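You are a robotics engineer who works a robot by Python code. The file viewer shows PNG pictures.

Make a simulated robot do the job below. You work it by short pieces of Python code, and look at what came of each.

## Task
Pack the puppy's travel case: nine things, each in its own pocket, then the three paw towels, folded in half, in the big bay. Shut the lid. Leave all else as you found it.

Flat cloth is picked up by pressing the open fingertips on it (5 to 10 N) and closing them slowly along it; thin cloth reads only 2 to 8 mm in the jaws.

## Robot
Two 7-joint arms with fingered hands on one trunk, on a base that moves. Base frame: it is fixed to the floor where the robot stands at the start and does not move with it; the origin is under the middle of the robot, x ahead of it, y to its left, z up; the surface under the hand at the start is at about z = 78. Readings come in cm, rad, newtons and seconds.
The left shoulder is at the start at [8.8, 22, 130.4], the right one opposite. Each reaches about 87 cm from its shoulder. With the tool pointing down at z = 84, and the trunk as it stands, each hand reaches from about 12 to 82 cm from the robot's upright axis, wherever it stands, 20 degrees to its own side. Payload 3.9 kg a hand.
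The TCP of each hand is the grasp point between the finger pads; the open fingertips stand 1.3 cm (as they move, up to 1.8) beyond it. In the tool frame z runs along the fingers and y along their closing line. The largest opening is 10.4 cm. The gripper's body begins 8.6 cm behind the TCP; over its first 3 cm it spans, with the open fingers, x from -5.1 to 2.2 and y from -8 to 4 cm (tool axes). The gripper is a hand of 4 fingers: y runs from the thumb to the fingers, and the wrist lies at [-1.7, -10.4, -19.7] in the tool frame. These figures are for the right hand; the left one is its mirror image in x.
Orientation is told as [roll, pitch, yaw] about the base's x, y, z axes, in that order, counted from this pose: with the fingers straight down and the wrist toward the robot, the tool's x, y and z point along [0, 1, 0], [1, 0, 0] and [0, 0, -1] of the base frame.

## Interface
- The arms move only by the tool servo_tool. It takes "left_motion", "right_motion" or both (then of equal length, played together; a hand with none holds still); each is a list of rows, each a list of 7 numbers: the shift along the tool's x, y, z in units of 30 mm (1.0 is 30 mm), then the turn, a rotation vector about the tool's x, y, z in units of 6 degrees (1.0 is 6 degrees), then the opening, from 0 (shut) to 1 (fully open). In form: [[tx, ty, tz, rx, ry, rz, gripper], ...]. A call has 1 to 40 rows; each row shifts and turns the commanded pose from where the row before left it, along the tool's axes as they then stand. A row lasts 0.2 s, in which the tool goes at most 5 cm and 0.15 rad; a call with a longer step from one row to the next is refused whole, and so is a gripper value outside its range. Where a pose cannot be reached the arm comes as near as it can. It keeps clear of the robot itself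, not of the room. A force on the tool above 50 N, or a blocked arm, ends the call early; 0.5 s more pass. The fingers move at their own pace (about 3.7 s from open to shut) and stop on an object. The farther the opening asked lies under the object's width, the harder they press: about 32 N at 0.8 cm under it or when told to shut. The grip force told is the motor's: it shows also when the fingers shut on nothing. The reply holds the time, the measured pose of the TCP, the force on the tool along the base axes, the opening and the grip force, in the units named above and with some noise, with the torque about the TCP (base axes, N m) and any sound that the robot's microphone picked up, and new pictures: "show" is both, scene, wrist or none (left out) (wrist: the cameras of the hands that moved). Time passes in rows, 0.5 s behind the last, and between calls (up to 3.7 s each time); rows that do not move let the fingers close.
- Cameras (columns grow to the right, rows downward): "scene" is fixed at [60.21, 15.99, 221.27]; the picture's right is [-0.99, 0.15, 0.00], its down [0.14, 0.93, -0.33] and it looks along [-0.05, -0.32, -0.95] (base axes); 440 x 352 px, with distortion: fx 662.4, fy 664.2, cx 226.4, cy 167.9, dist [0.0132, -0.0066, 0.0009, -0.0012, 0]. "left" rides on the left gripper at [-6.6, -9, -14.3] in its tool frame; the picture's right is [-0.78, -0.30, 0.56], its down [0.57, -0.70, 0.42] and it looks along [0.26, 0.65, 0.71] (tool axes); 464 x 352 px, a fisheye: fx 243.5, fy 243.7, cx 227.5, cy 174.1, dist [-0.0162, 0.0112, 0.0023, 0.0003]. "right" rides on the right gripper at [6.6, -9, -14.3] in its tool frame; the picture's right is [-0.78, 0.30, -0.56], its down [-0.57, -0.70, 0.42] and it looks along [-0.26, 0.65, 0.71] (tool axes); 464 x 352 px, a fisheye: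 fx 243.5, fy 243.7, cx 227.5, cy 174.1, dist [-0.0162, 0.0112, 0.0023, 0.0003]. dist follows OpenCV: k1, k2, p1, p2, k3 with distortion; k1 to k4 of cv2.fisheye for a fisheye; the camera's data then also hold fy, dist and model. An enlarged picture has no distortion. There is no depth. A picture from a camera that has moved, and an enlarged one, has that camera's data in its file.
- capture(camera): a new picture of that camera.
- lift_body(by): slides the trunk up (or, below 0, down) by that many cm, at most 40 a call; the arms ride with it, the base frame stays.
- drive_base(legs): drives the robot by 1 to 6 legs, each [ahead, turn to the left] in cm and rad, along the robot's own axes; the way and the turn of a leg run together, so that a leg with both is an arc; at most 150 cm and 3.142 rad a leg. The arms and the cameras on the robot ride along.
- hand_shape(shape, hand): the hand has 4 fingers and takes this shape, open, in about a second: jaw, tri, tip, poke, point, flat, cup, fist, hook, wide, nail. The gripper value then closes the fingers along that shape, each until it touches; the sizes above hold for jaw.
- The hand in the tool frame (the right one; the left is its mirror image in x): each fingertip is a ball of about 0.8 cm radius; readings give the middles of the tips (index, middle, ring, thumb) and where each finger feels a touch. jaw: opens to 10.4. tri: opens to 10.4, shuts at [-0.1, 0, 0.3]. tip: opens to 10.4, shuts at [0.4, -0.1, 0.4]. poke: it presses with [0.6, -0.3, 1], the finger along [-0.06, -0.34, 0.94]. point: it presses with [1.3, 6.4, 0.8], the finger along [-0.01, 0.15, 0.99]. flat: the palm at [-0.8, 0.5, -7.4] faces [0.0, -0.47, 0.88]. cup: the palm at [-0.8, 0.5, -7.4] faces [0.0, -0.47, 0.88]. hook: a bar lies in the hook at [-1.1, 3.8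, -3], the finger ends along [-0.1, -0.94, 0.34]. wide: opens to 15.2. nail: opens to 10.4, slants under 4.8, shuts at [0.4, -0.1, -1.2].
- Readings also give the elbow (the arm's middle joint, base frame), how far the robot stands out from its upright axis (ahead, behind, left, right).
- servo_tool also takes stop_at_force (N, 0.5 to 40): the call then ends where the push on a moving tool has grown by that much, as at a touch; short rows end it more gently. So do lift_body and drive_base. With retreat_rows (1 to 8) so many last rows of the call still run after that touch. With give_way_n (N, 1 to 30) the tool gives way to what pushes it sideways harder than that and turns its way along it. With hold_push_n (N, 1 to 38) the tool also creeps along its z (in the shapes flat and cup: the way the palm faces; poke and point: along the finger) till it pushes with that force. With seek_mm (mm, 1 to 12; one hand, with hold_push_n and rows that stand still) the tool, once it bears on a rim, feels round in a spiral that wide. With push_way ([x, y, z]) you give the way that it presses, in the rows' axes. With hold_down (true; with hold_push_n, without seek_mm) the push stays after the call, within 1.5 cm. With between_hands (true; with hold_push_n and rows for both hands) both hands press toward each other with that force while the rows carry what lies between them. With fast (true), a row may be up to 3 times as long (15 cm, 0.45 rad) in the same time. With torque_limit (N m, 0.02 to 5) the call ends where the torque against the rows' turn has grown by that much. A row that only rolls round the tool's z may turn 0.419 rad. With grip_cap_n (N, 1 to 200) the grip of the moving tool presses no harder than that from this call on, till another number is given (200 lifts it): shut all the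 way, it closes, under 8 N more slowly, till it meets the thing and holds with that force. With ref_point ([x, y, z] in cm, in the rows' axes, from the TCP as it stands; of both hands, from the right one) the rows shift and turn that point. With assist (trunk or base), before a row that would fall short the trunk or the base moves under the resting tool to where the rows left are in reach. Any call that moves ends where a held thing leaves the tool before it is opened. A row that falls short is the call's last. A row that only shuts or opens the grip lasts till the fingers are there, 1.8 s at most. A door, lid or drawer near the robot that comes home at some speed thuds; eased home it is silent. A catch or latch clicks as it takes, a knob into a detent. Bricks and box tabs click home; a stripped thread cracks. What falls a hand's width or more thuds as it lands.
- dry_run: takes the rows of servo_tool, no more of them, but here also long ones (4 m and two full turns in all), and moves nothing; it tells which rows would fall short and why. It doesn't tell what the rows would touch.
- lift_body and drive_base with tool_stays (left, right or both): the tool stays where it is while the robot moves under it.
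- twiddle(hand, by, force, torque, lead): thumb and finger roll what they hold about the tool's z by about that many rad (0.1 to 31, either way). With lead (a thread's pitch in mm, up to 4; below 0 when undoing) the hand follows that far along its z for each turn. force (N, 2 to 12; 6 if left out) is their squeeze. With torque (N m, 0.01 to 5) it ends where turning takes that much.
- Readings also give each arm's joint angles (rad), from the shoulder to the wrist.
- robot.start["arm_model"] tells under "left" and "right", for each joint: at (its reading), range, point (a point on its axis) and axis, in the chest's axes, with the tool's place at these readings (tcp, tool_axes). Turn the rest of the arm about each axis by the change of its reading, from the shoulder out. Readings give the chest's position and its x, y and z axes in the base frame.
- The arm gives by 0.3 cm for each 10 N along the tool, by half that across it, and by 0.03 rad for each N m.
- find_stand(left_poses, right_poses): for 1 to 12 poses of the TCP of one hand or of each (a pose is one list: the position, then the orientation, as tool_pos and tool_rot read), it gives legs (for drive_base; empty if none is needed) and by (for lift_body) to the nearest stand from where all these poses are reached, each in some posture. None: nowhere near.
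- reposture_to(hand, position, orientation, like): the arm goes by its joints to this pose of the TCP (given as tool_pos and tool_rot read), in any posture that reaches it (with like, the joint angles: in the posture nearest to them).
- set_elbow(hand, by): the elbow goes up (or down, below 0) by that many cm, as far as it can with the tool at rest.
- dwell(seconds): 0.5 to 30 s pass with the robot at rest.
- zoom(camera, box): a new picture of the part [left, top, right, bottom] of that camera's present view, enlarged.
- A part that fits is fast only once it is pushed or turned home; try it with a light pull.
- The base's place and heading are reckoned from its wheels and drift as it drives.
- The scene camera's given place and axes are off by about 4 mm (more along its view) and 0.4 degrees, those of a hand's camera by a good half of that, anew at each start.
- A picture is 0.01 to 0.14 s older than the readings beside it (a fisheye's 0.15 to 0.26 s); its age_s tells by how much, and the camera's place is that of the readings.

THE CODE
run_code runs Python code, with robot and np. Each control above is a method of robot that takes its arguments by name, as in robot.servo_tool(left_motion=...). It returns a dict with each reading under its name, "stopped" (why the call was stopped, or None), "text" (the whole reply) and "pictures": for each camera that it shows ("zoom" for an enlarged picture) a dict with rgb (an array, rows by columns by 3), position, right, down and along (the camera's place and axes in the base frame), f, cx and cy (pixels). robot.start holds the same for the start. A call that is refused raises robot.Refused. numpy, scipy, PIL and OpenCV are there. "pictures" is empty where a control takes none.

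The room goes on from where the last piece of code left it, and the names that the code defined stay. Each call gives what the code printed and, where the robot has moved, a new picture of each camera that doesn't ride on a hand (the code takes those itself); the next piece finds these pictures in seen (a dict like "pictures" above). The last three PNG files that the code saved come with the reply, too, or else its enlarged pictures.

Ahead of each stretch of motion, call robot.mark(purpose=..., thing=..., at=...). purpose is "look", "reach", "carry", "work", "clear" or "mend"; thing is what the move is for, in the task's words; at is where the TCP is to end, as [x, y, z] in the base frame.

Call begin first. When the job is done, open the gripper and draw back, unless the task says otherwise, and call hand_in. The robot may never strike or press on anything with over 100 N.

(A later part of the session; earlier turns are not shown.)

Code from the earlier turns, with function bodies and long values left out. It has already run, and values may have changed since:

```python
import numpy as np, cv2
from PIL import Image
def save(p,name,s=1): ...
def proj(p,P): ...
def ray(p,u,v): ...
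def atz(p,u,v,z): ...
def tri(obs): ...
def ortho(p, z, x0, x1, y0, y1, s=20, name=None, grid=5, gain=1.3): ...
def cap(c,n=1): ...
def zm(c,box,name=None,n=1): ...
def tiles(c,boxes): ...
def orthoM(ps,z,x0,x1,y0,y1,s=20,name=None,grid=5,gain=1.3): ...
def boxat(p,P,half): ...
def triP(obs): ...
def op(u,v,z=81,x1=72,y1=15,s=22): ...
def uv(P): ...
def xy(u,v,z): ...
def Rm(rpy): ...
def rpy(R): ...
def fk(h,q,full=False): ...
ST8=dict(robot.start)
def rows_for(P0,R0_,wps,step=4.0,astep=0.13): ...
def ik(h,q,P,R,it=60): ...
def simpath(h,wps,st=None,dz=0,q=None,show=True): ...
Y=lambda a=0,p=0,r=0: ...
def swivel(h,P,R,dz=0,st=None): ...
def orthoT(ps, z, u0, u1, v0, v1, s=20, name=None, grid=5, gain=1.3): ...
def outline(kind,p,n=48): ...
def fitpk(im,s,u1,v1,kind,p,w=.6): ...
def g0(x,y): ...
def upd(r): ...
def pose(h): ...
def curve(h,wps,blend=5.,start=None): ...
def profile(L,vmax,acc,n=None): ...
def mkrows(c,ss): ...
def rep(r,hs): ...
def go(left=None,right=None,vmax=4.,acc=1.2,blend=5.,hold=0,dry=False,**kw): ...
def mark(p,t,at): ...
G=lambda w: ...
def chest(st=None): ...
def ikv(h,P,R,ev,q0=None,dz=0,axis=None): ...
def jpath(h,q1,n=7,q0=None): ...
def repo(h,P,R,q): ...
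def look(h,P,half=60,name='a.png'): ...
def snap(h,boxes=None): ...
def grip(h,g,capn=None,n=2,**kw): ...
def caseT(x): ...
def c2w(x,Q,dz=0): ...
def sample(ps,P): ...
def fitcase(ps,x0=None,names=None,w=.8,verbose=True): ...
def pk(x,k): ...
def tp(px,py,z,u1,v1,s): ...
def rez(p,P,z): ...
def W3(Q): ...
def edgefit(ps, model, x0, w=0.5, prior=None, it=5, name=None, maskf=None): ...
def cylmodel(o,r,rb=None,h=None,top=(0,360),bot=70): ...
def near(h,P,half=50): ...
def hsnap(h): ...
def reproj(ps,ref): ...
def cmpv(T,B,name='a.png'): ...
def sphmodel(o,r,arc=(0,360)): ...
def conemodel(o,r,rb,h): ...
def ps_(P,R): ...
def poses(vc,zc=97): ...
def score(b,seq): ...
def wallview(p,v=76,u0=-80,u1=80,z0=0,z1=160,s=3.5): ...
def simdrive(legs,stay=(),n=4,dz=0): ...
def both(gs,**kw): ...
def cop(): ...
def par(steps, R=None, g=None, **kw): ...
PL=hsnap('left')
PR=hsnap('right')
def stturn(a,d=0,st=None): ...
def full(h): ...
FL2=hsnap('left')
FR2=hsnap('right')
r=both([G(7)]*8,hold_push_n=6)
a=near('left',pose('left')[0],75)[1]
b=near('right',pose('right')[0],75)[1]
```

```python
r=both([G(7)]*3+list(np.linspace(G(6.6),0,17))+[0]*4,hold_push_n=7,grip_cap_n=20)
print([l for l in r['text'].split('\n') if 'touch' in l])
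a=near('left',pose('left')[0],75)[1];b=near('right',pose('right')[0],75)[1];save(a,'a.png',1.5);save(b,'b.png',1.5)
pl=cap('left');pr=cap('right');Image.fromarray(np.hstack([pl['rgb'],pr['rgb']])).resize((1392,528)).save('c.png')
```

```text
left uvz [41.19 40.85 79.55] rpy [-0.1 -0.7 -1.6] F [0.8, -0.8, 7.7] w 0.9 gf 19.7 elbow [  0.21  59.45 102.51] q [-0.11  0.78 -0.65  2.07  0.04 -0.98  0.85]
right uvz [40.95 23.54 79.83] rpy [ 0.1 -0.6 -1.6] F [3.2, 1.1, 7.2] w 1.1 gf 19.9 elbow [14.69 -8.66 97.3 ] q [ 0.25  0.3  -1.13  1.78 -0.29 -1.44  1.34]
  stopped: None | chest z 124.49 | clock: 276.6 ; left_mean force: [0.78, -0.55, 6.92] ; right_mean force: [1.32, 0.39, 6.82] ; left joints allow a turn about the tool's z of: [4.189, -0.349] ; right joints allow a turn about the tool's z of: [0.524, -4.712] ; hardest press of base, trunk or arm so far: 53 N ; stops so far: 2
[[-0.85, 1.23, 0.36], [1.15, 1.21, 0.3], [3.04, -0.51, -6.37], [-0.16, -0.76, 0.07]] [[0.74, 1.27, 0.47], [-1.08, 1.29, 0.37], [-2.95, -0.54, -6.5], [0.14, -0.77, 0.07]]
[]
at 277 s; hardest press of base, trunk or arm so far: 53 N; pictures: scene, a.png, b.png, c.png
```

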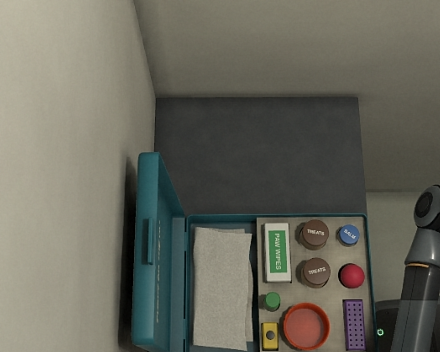

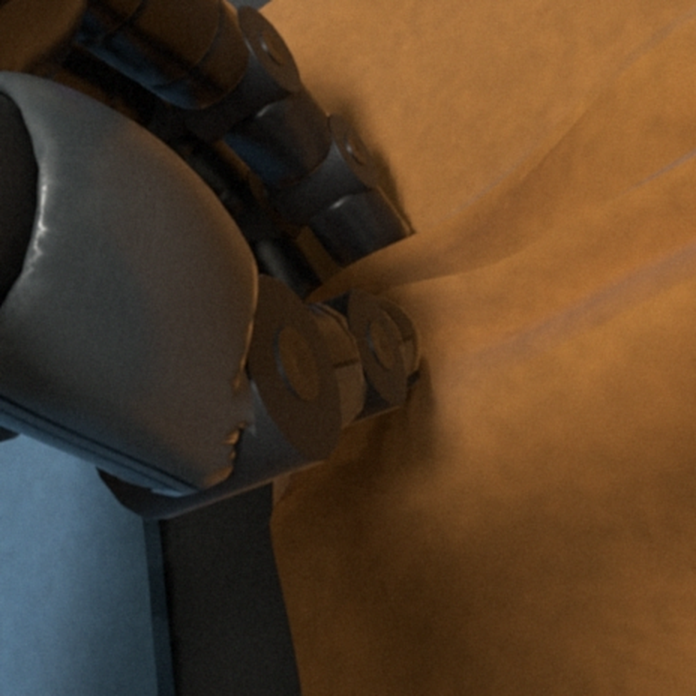

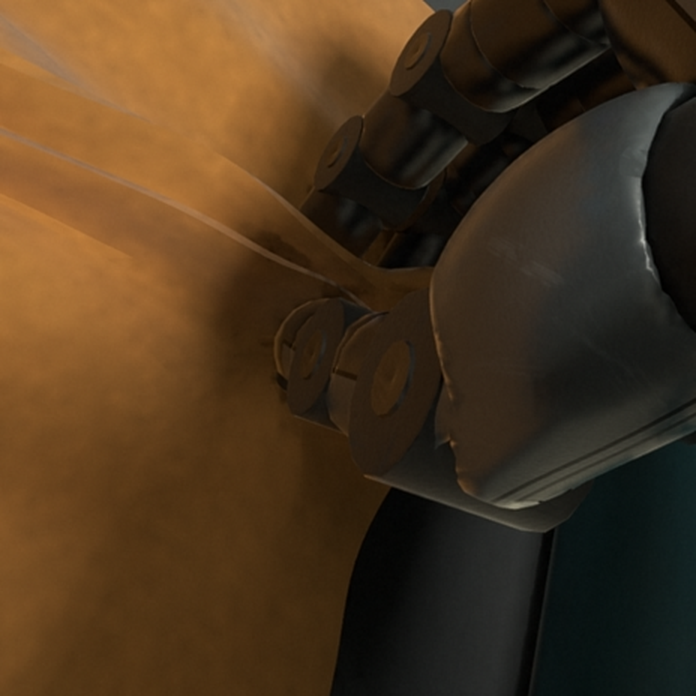

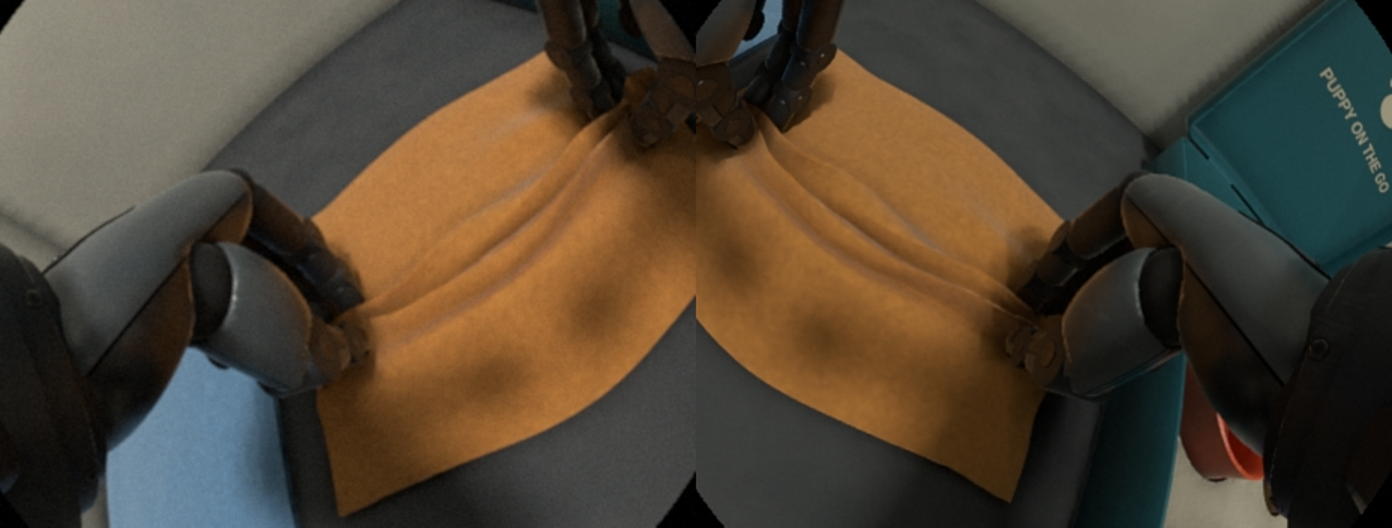

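```python
FL3=hsnap('left');FR3=hsnap('right')
a=orthoT(FL3,79.0,26,56,16,48,20);b=orthoT(FR3,79.0,26,56,16,48,20);Image.fromarray(np.hstack([a,b])).save('a.png')
a=near('left',pose('right')[0]+[0,0,1],40)[1];b=near('right',pose('left')[0]+[0,0,1],40)[1]
Image.fromarray(np.clip(np.hstack([cv2.resize(a['rgb'],(640,640)),cv2.resize(b['rgb'],(640,640))])*1.6,0,255).astype(np.uint8)).save('b.png')
print(ST8.get('left_touch'),ST8.get('right_touch'))
```

```text
[None, [1.07, 5.71, -2.84], None, None] [[0.44, 1.34, 0.4], [-0.85, 1.42, 0.29], None, [-0.16, -1.63, 0.26]]
at 277 s; hardest press of base, trunk or arm so far: 53 N; pictures: a.png, b.png
```

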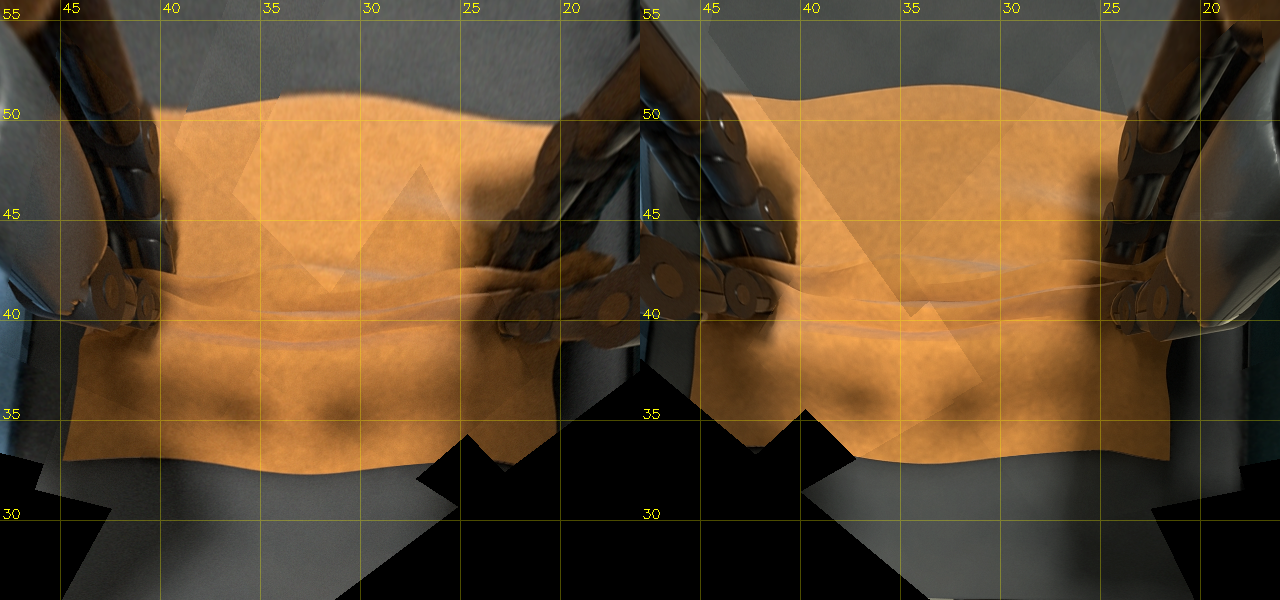

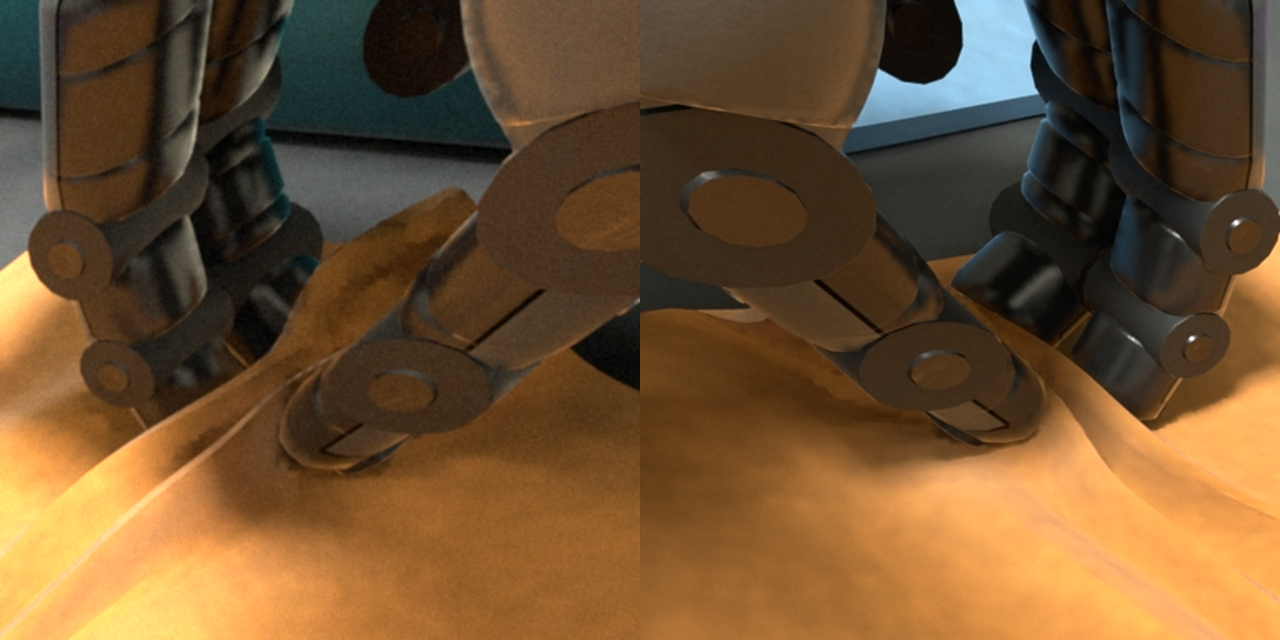

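```python
mark('work','orange paw towel',xy(42,41.0,93))
r=par([(0.0,0,4),(0.6,0,13)],vmax=1.6,acc=.4,blend=2)
print([l for l in r['text'].split('\n') if 'touch' in l],ST8['left_fingertips'],ST8['right_fingertips'])
pl=cap('left');pr=cap('right');Image.fromarray(np.hstack([pl['rgb'],pr['rgb']])).resize((1392,528)).save('c.png')
a=near('left',pose('right')[0]+[0,0,-3],75)[1];b=near('right',pose('left')[0]+[0,0,-3],75)[1]
Image.fromarray(np.clip(np.hstack([cv2.resize(a['rgb'],(700,700)),cv2.resize(b['rgb'],(700,700))])*1.6,0,255).astype(np.uint8)).save('b.png')
```

```text
left uvz [41.75 41.02 92.04] rpy [ 0.1 -0.1 -1.5] F [-0.3, -0.7, -0.3] w 0.84 gf 20.3 elbow [  2.96  62.18 105.11] q [-0.02  0.89 -0.5   2.37  0.28 -1.29  0.82]
right uvz [41.55 23.47 92.39] rpy [-0.1 -0.  -1.7] F [0.3, 0.7, 0.0] w 0.99 gf 20.0 elbow [17.53 -6.53 98.  ] q [ 0.35  0.23 -1.01  2.03 -0.2  -1.76  1.16]
  stopped: None | chest z 124.5 | clock: 279.4 ; left joints allow a turn about the tool's z of: [4.189, -0.349] ; right joints allow a turn about the tool's z of: [0.524, -4.712] ; hardest press of base, trunk or arm so far: 53 N ; stops so far: 2
[] [[-0.85, 1.23, 0.36], [1.03, 1.1, 0.28], [3.04, -0.51, -6.37], [-0.19, -0.86, 0.11]] [[0.74, 1.27, 0.47], [-1.07, 1.21, 0.48], [-2.95, -0.54, -6.5], [0.14, -0.77, 0.07]]
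at 281 s; hardest press of base, trunk or arm so far: 53 N; pictures: scene, c.png, b.png
```

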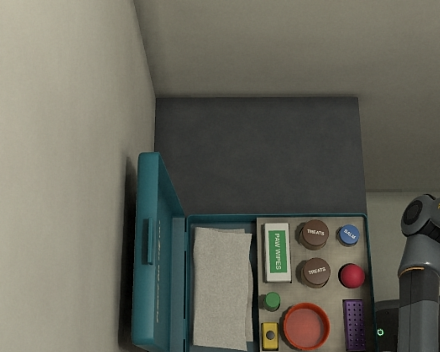

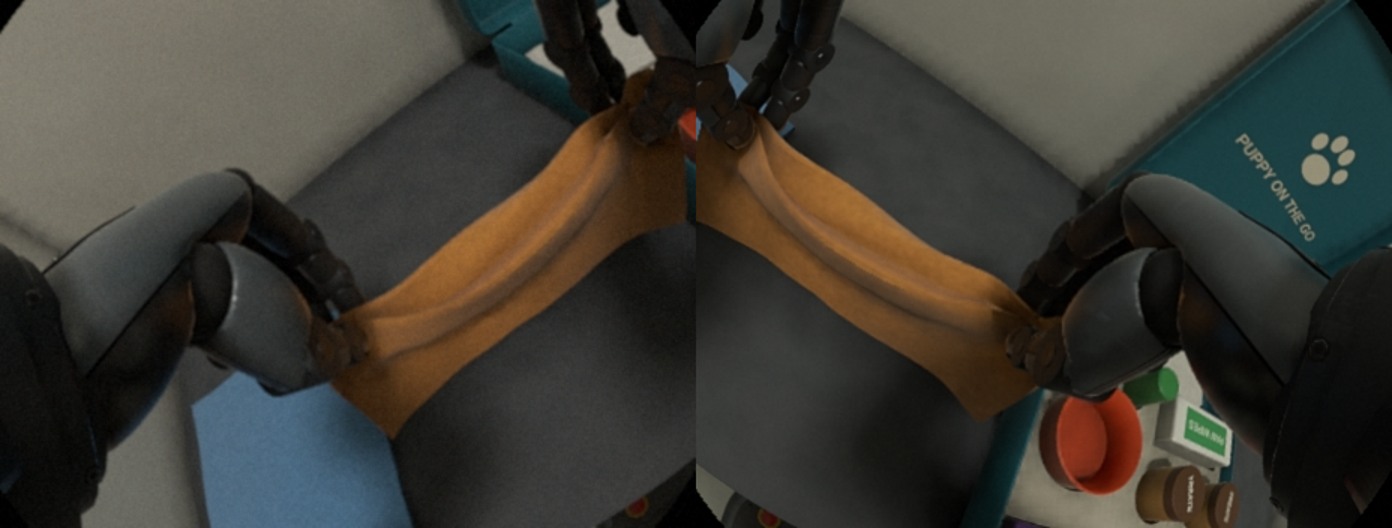

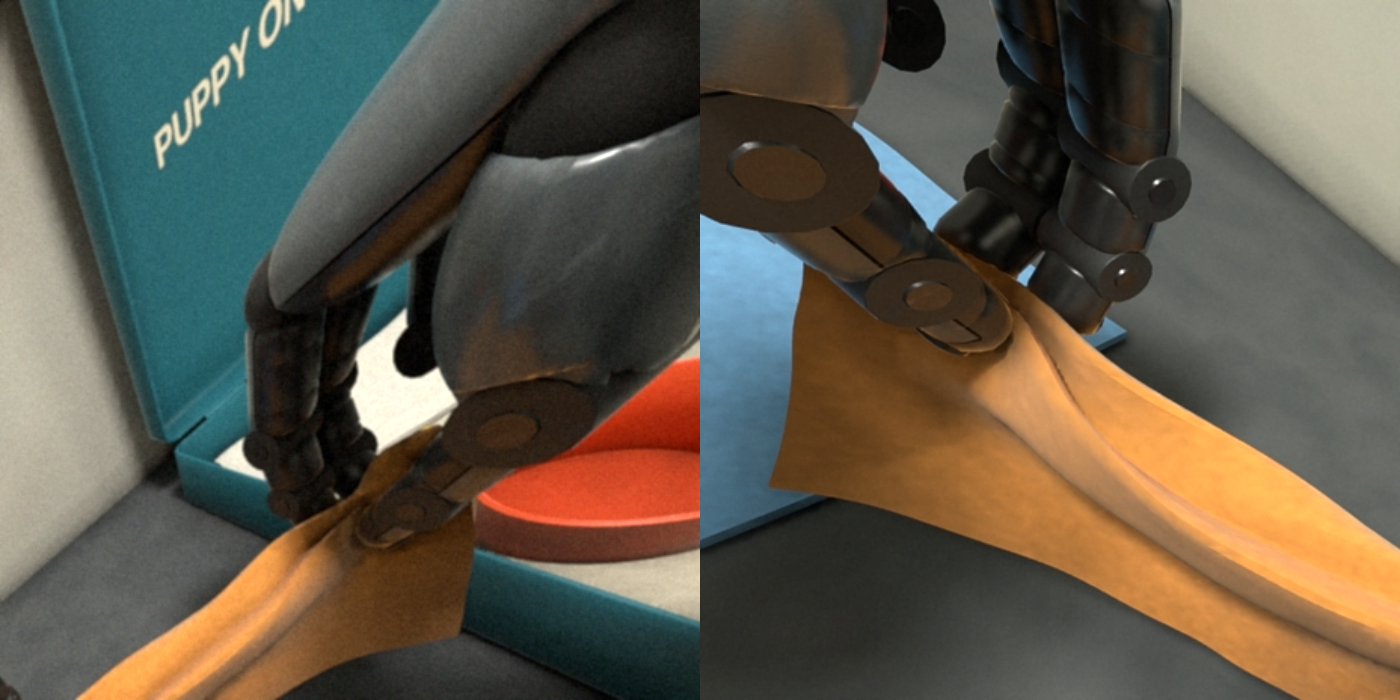

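```python
wl=[(xy(44.3,40.3,97.3),Y(-1),0),(xy(45,10.8,97.0),Y(0),0)];wr=[(xy(44.3,22.7,97.6),Y(-1),0),(xy(45.4,-6.8,97.3),Y(0),0)]
simpath('left',[w[:2] for w in wl]);simpath('right',[w[:2] for w in wr])
mark('carry','orange paw towel',xy(45,10.8,97))
r=go(left=wl,right=wr,vmax=2.6,acc=.5,blend=2.5)
pl=cap('left');pr=cap('right');Image.fromarray(np.hstack([pl['rgb'],pr['rgb']])).resize((1392,528)).save('c.png')
zm('scene',[160,200,312,352],'b.png')
```

```text
[44. 40. 97.] elbow uvz [  7.52  62.06 105.47] v range 62.1 62.3 wrist [ 33.89  42.16 116.95] err 0.000 [ 0.15  0.87 -0.46  2.37  0.41 -1.45  0.82]
[45. 11. 97.] elbow uvz [ 22.82  42.34 103.14] v range 42.3 61.0 wrist [ 34.56  12.48 116.65] err 0.000 [ 0.69  0.18 -1.07  1.9   0.09 -1.77  1.23]
[44. 23. 98.] elbow uvz [20.36 -5.26 99.29] v range -6.4 -5.3 wrist [ 33.83  21.2  117.26] err 0.000 [ 0.44  0.2  -0.89  2.06 -0.11 -1.85  1.07]
[45. -7. 97.] elbow uvz [  6.5  -21.72 101.59] v range -21.7 -7.3 wrist [ 34.96  -8.48 116.96] err 0.000 [-0.11  0.68 -0.14  2.41  0.35 -1.51  0.6 ]
left uvz [44.97 10.8  97.14] rpy [-0.2 -0.3 -0. ] F [-0.4, -0.4, -0.2] w 0.78 gf 19.9 elbow [ 23.72  43.16 103.99] q [ 0.73  0.22 -1.1   1.92  0.14 -1.76  1.28]
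right uvz [45.38 -6.83 97.23] rpy [ 0.   0.  -0.4] F [0.1, 0.4, 0.2] w 0.99 gf 19.9 elbow [  6.49 -21.68 101.5 ] q [-0.11  0.68 -0.14  2.4   0.34 -1.51  0.61]
  stopped: None | chest z 124.49 | clock: 284.6 ; left joints allow a turn about the tool's z of: [4.363, -0.349] ; right joints allow a turn about the tool's z of: [0.349, -4.189] ; hardest press of base, trunk or arm so far: 53 N ; stops so far: 2
at 285 s; hardest press of base, trunk or arm so far: 53 N; pictures: scene, c.png, b.png
```

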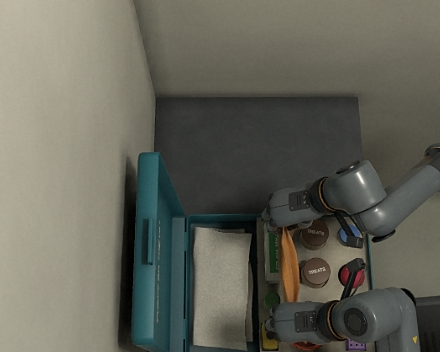

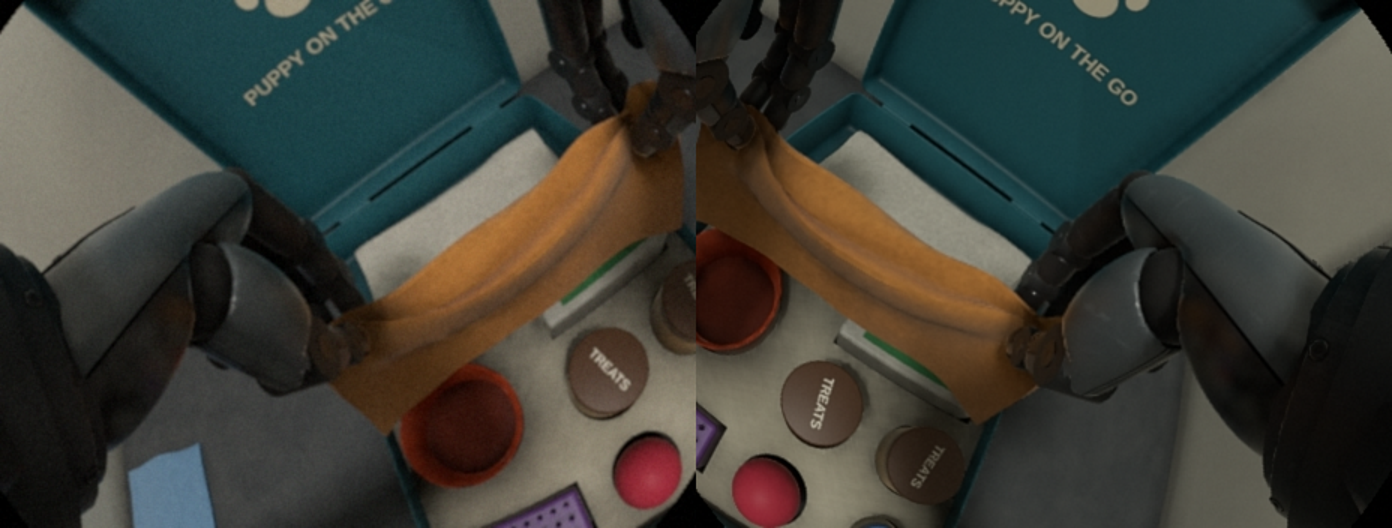

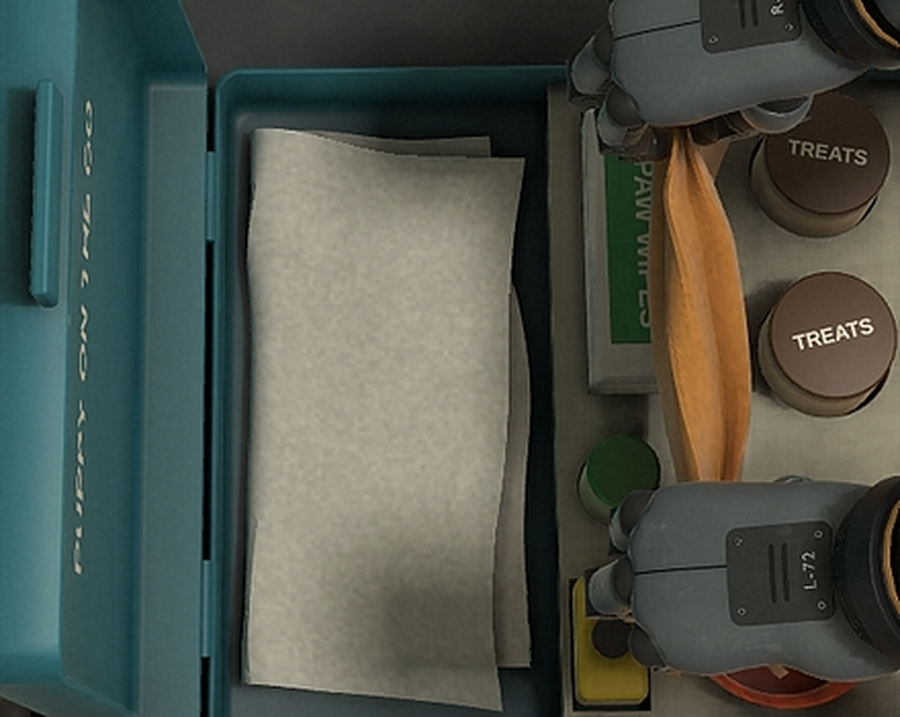

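```python
FL4=hsnap('left');FR4=hsnap('right')
orthoT(FL4,84.5,24,72,-20,22,20,'a.png',gain=1.8)
orthoT(FR4,84.5,24,72,-20,22,20,'b.png',gain=1.8)
a=orthoT(PL,84.5,24,72,-20,22,15,gain=1.8);b=orthoT(PR,84.5,24,72,-20,22,15,gain=1.8);Image.fromarray(np.hstack([a,b])).save('c.png')
```

```text
at 285 s; hardest press of base, trunk or arm so far: 53 N; pictures: a.png, b.png, c.png
```

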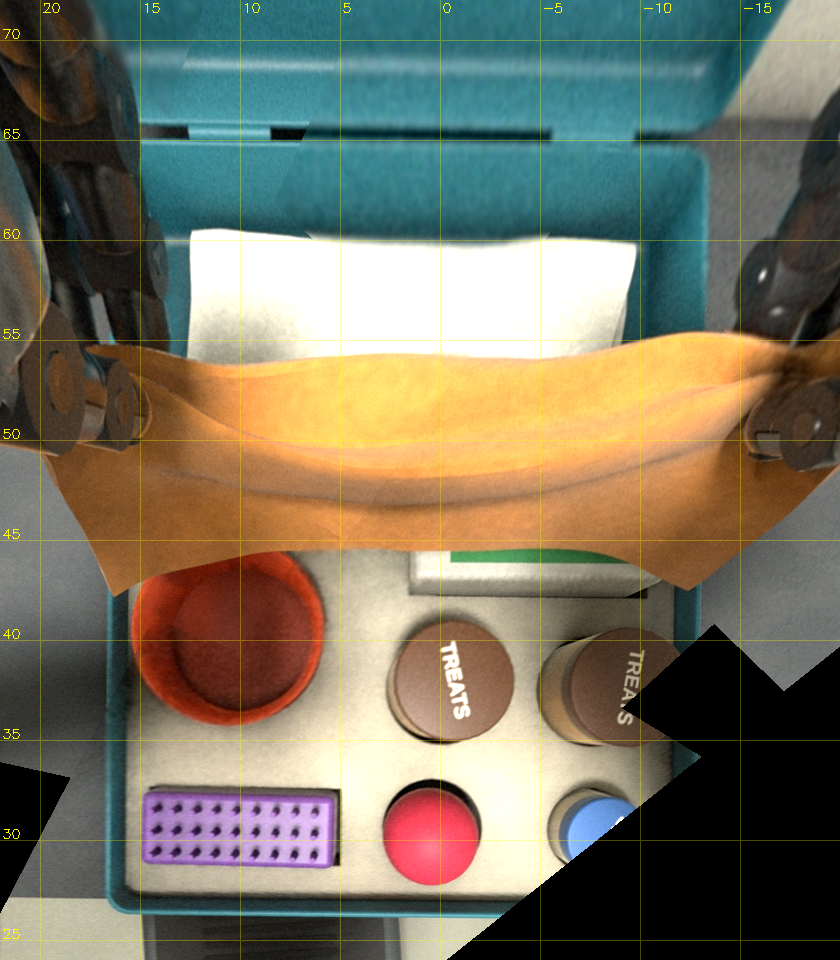

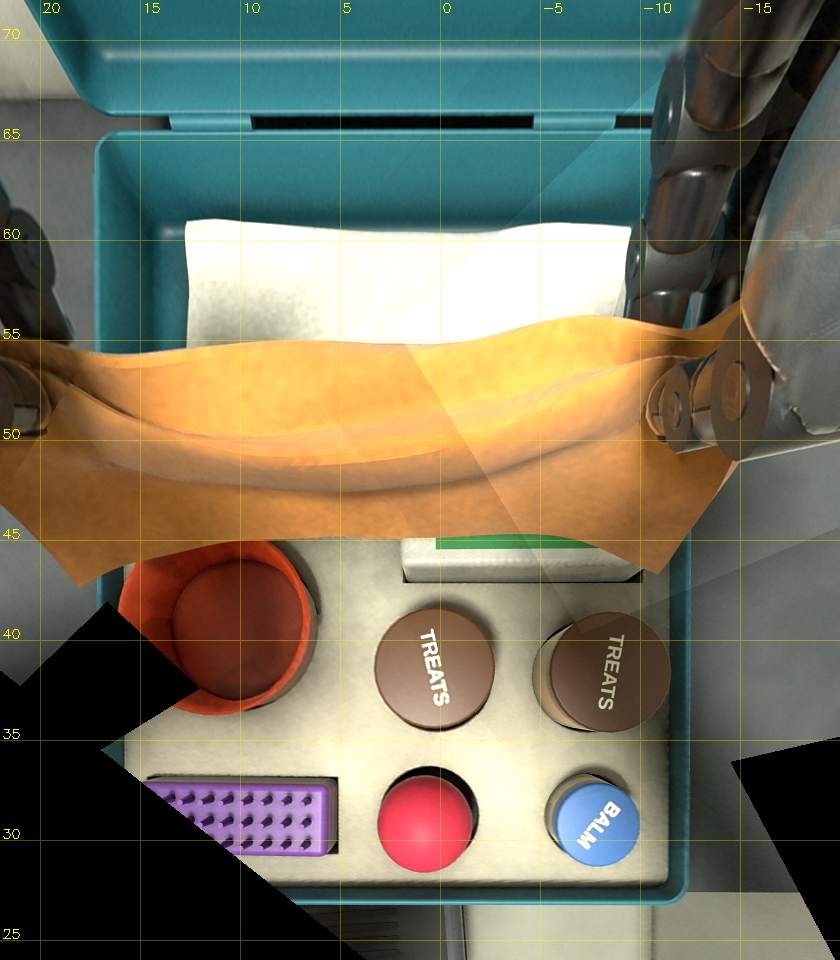

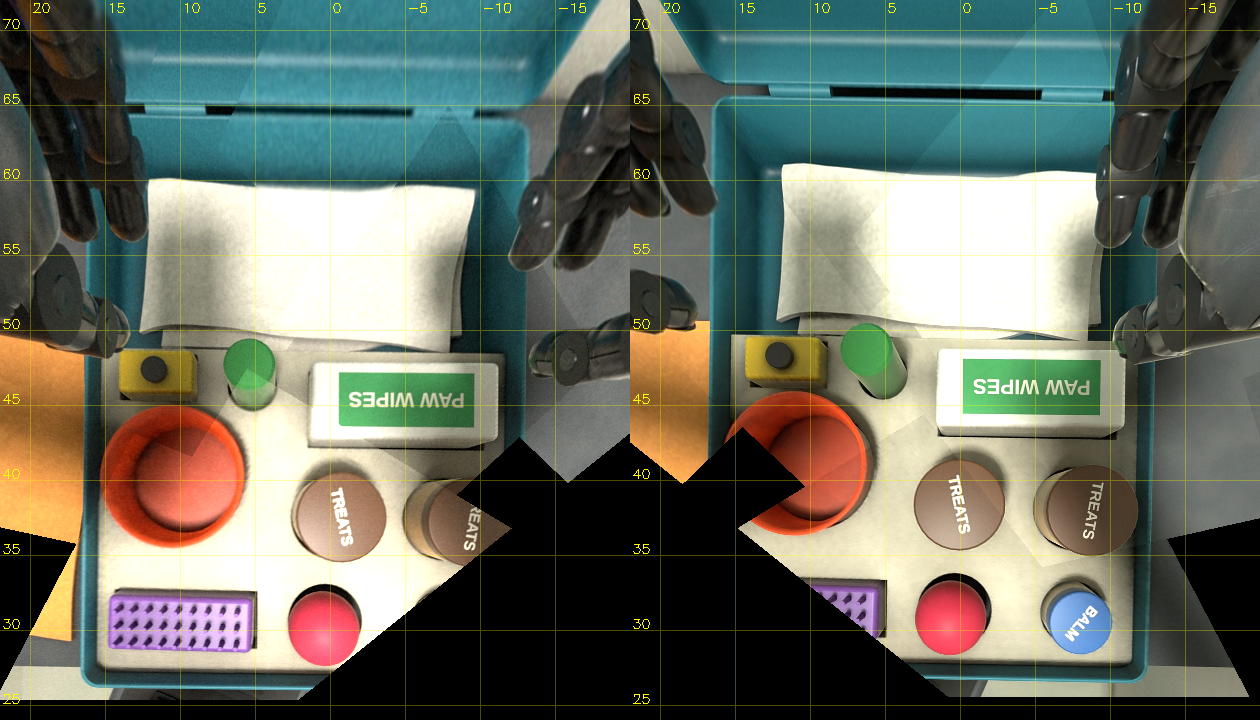

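```python
def both_at(pts,vl,vr,du=.5,dz=.15,g=0,**kw):
    wl=[(xy(p[0],vl,p[1]),Y(0,p[2],p[3] if len(p)>3 else 0),g) for p in pts];wr=[(xy(p[0]+du,vr,p[1]+dz),Y(0,p[2],p[3] if len(p)>3 else 0),g) for p in pts]
    return go(left=wl,right=wr,**kw)
def look2():
    pl=cap('left');pr=cap('right');Image.fromarray(np.clip(np.hstack([pl['rgb'],pr['rgb']])*1.4,0,255).astype(np.uint8)).resize((1624,616),Image.BICUBIC).save('a.png')
    zm('scene',[160,200,312,352],'b.png')
mark('carry','orange paw towel',xy(58.3,10.45,83))
r=both_at([(45,92,0),(50,90.3,2),(55,87.3,6)],10.45,-7.15,vmax=1.8,acc=.5,blend=3)
look2()
```

```text
left uvz [55.01 10.44 87.23] rpy [-0.3  6.2  0.1] F [-0.2, -0.3, 0.1] w 0.75 gf 20.2 elbow [ 25.62  39.9  105.8 ] q [ 0.83  0.12 -1.07  1.36  0.29 -1.39  1.18]
right uvz [55.53 -7.01 87.4 ] rpy [0.2 5.9 0.5] F [0.1, 0.3, 0.8] w 0.93 gf 19.9 elbow [ 14.37 -18.84 101.09] q [ 0.17  0.61 -0.29  1.86  0.39 -1.32  0.52]
  stopped: None | chest z 124.48 | clock: 288.0 ; left joints allow a turn about the tool's z of: [1.745, -0.524] ; right joints allow a turn about the tool's z of: [0.349, -3.491] ; hardest press of base, trunk or arm so far: 53 N ; stops so far: 2
at 288 s; hardest press of base, trunk or arm so far: 53 N; pictures: scene, a.png, b.png
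```

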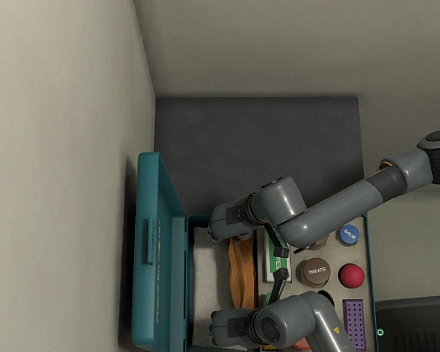

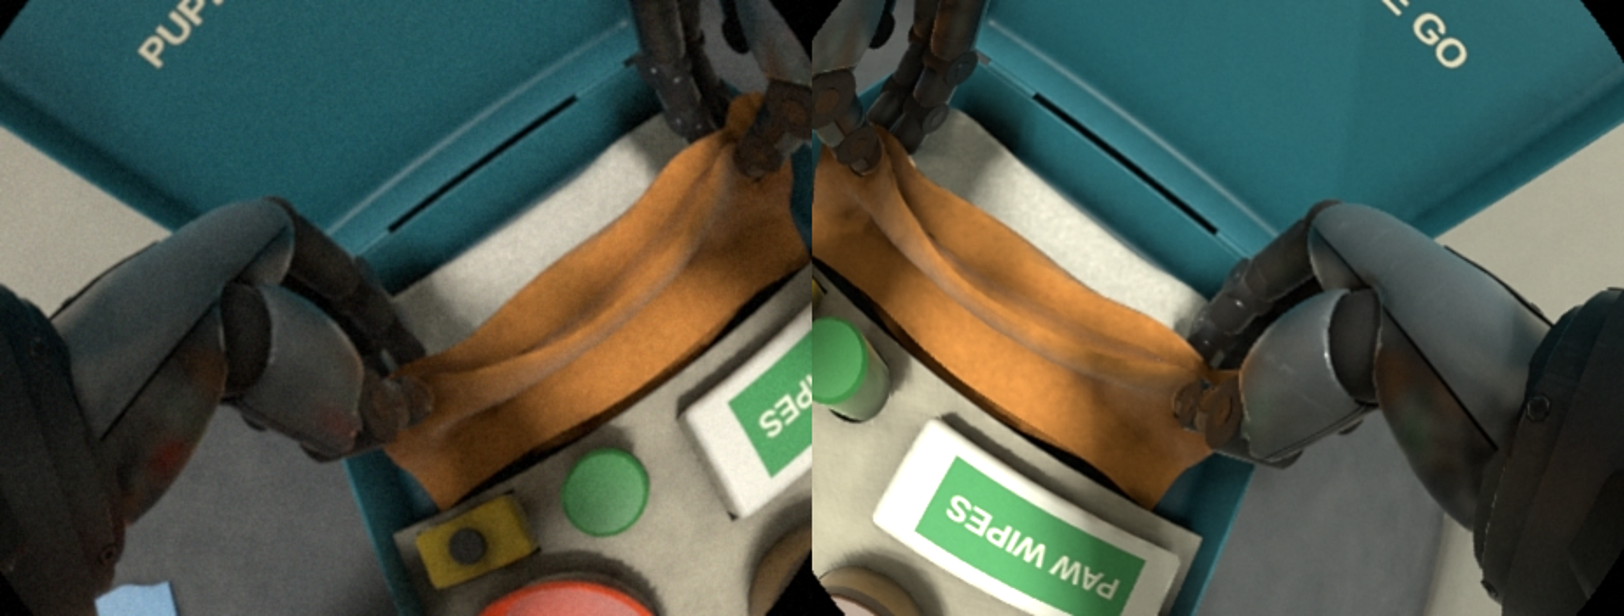

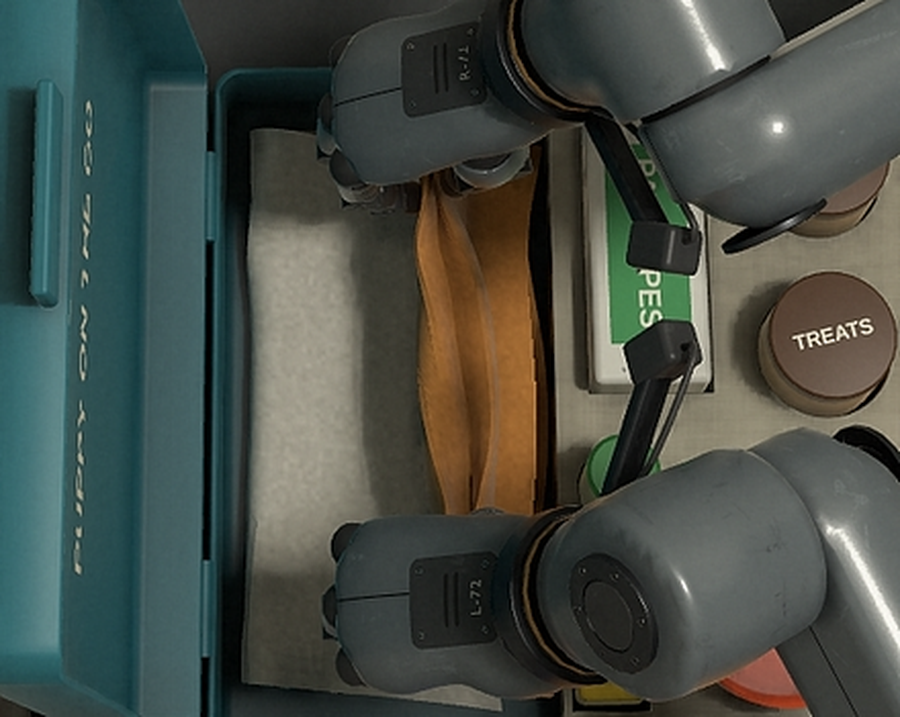

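```python
r=both_at([(57.2,85.2,11),(58.3,82.9,15)],10.45,-7.15,vmax=1.2,acc=.4,blend=2,stop_at_force=8)
look2()
```

```text
left uvz [58.38 10.46 82.89] rpy [ 0.2 14.7  0.2] F [-0.3, -0.7, 0.4] w 0.7 gf 20.2 elbow [ 27.14  34.98 108.5 ] q [ 0.96 -0.03 -1.03  0.93  0.48 -1.24  1.03]
right uvz [58.69 -7.13 83.07] rpy [-0.3 14.9 -0. ] F [0.2, 0.6, 0.8] w 0.93 gf 20.1 elbow [ 19.69 -16.51 102.19] q [ 0.36  0.56 -0.35  1.53  0.47 -1.34  0.46]
  stopped: None | chest z 124.48 | clock: 290.8 ; left joints allow a turn about the tool's z of: [1.047, -0.349] ; right joints allow a turn about the tool's z of: [0.349, -1.396] ; hardest press of base, trunk or arm so far: 53 N ; stops so far: 2
at 291 s; hardest press of base, trunk or arm so far: 53 N; pictures: scene, a.png, b.png
```

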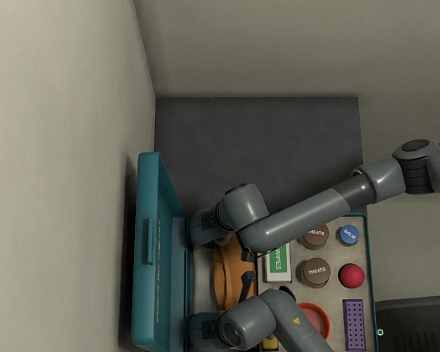

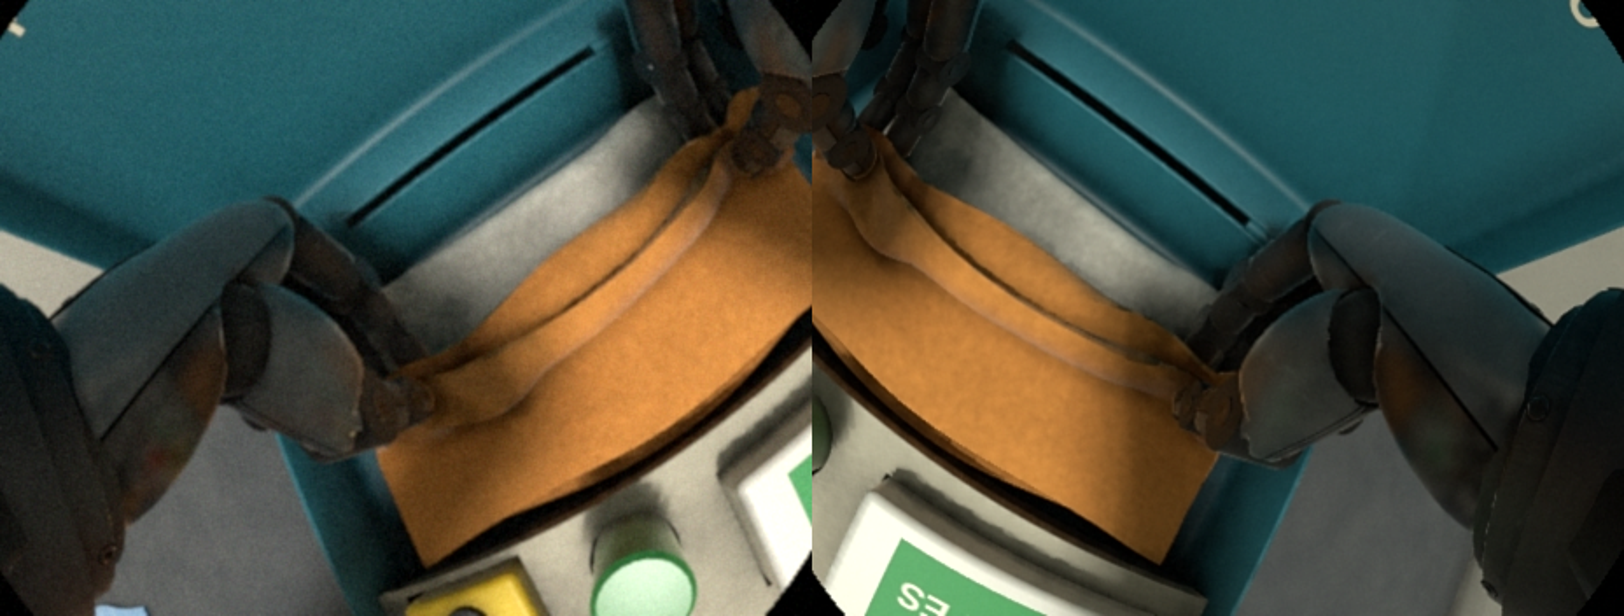

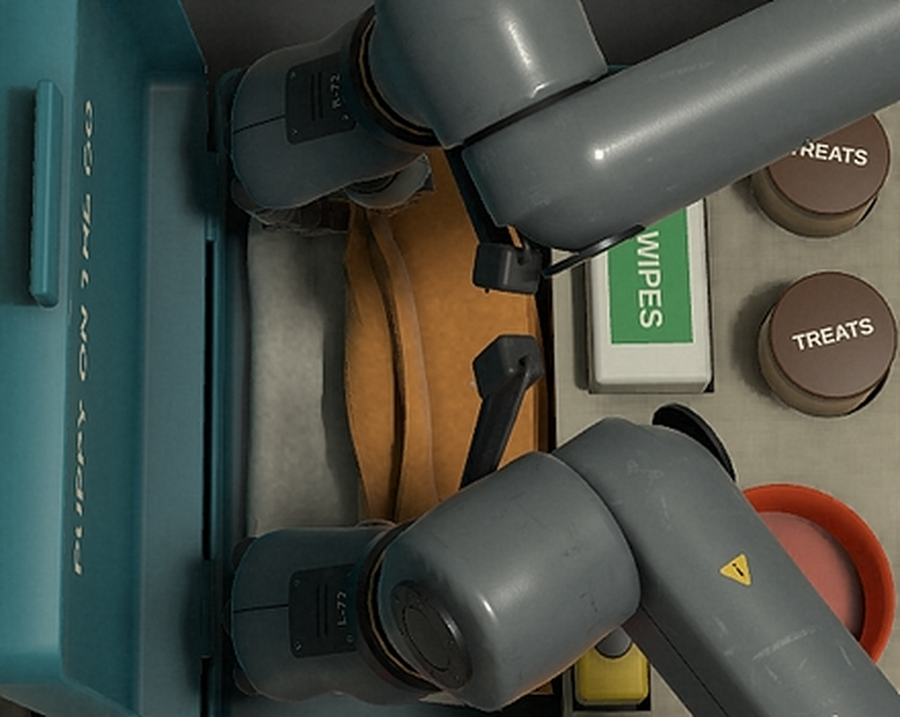

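```python
mark('clear','orange paw towel',xy(58.3,10.45,83))
r=both([G(1.5),G(2.2),G(2.6),G(2.6),G(2.6)])
print([l for l in r['text'].split('\n') if 'touch' in l])
look2()
```

```text
left uvz [58.37 10.46 82.88] rpy [ 0.2 14.7  0.2] F [-0.3, -0.1, 0.3] w 2.55 gf 0.0 elbow [ 27.14  34.98 108.5 ] q [ 0.96 -0.03 -1.03  0.93  0.48 -1.24  1.03]
right uvz [58.69 -7.18 83.06] rpy [-0.3 14.9 -0.1] F [0.1, 0.2, 0.4] w 2.55 gf 0.0 elbow [ 19.59 -16.56 102.19] q [ 0.36  0.56 -0.35  1.53  0.47 -1.34  0.46]
  stopped: None | chest z 124.48 | clock: 292.5 ; left_mean force: [-0.27, -0.35, 0.41] ; right_mean force: [0.13, 0.33, 0.62] ; left joints allow a turn about the tool's z of: [1.047, -0.349] ; right joints allow a turn about the tool's z of: [0.349, -1.396] ; hardest press of base, trunk or arm so far: 53 N ; stops so far: 2
[[-0.88, 2.06, 0.46], [1.06, 2.06, 0.37], [3.06, -0.74, -5.45], [-0.03, -2.18, 0.3]] [[0.93, 2.12, 0.43], [-1.08, 2.0, 0.4], [-3.02, -0.64, -5.43], [-0.06, -2.07, 0.28]]
[]
at 293 s; hardest press of base, trunk or arm so far: 53 N; pictures: scene, a.png, b.png
```

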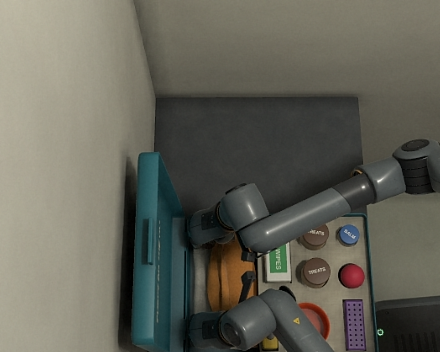

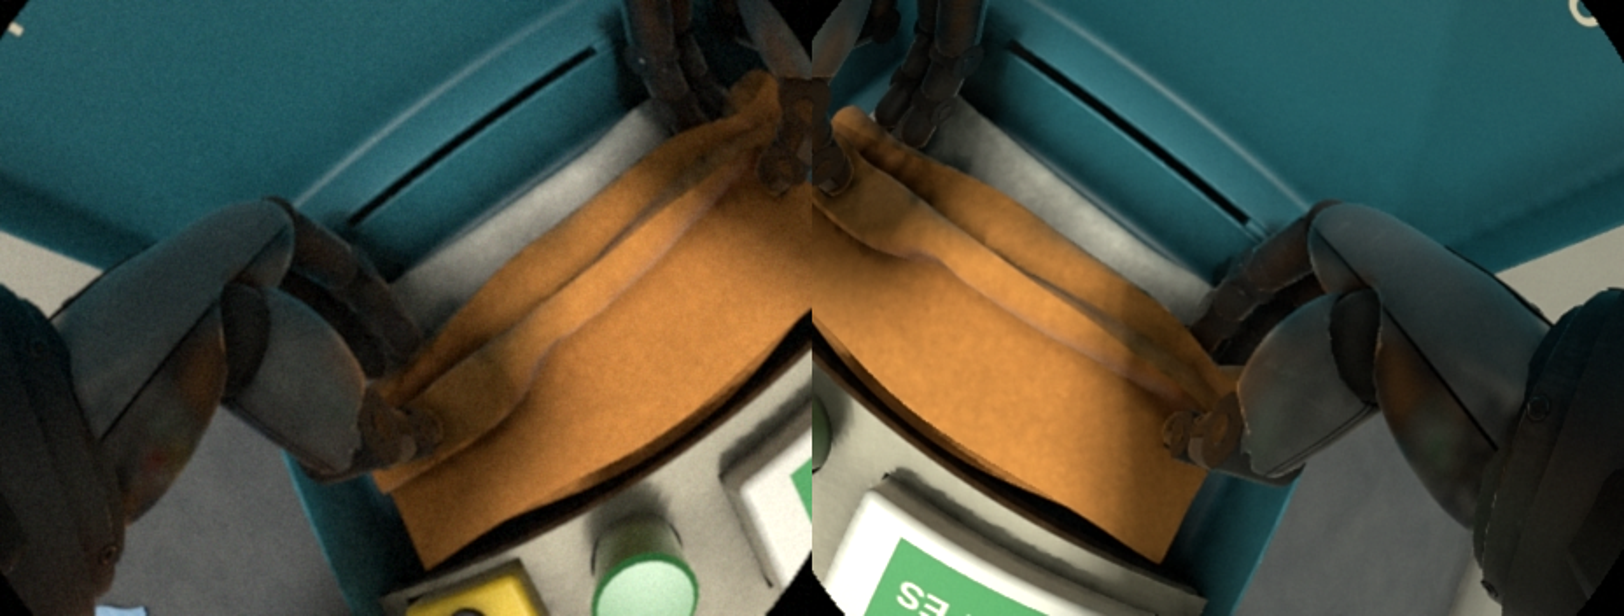

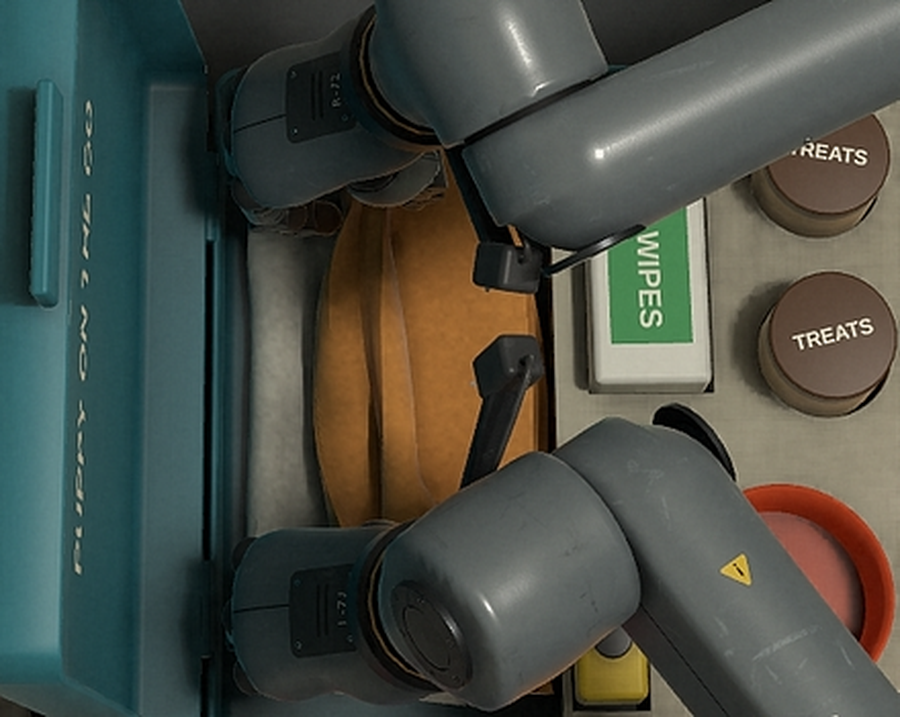

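```python
mark('clear','orange paw towel',xy(55.5,10.45,91))
r=par([(-0.15,0,4.2,Y(0,13,0)),(-3,0,8,Y(0,5,0))],vmax=2.2,acc=.6,blend=2)
look2()
```

```text
left uvz [55.31 10.48 90.98] rpy [-0.2  5.4 -0.3] F [-0.3, -0.3, -0.1] w 2.55 gf 0.1 elbow [ 26.47  40.34 106.81] q [ 0.87  0.14 -1.04  1.43  0.32 -1.45  1.16]
right uvz [55.75 -7.17 91.08] rpy [-0.   5.4 -0.1] F [0.2, 0.0, 0.4] w 2.55 gf 0.0 elbow [ 15.39 -19.49 101.88] q [ 0.2   0.64 -0.26  1.92  0.42 -1.4   0.54]
  stopped: None | chest z 124.46 | clock: 294.4 ; left joints allow a turn about the tool's z of: [1.92, -0.524] ; right joints allow a turn about the tool's z of: [0.349, -3.491] ; hardest press of base, trunk or arm so far: 53 N ; stops so far: 2
at 294 s; hardest press of base, trunk or arm so far: 53 N; pictures: scene, a.png, b.png
```

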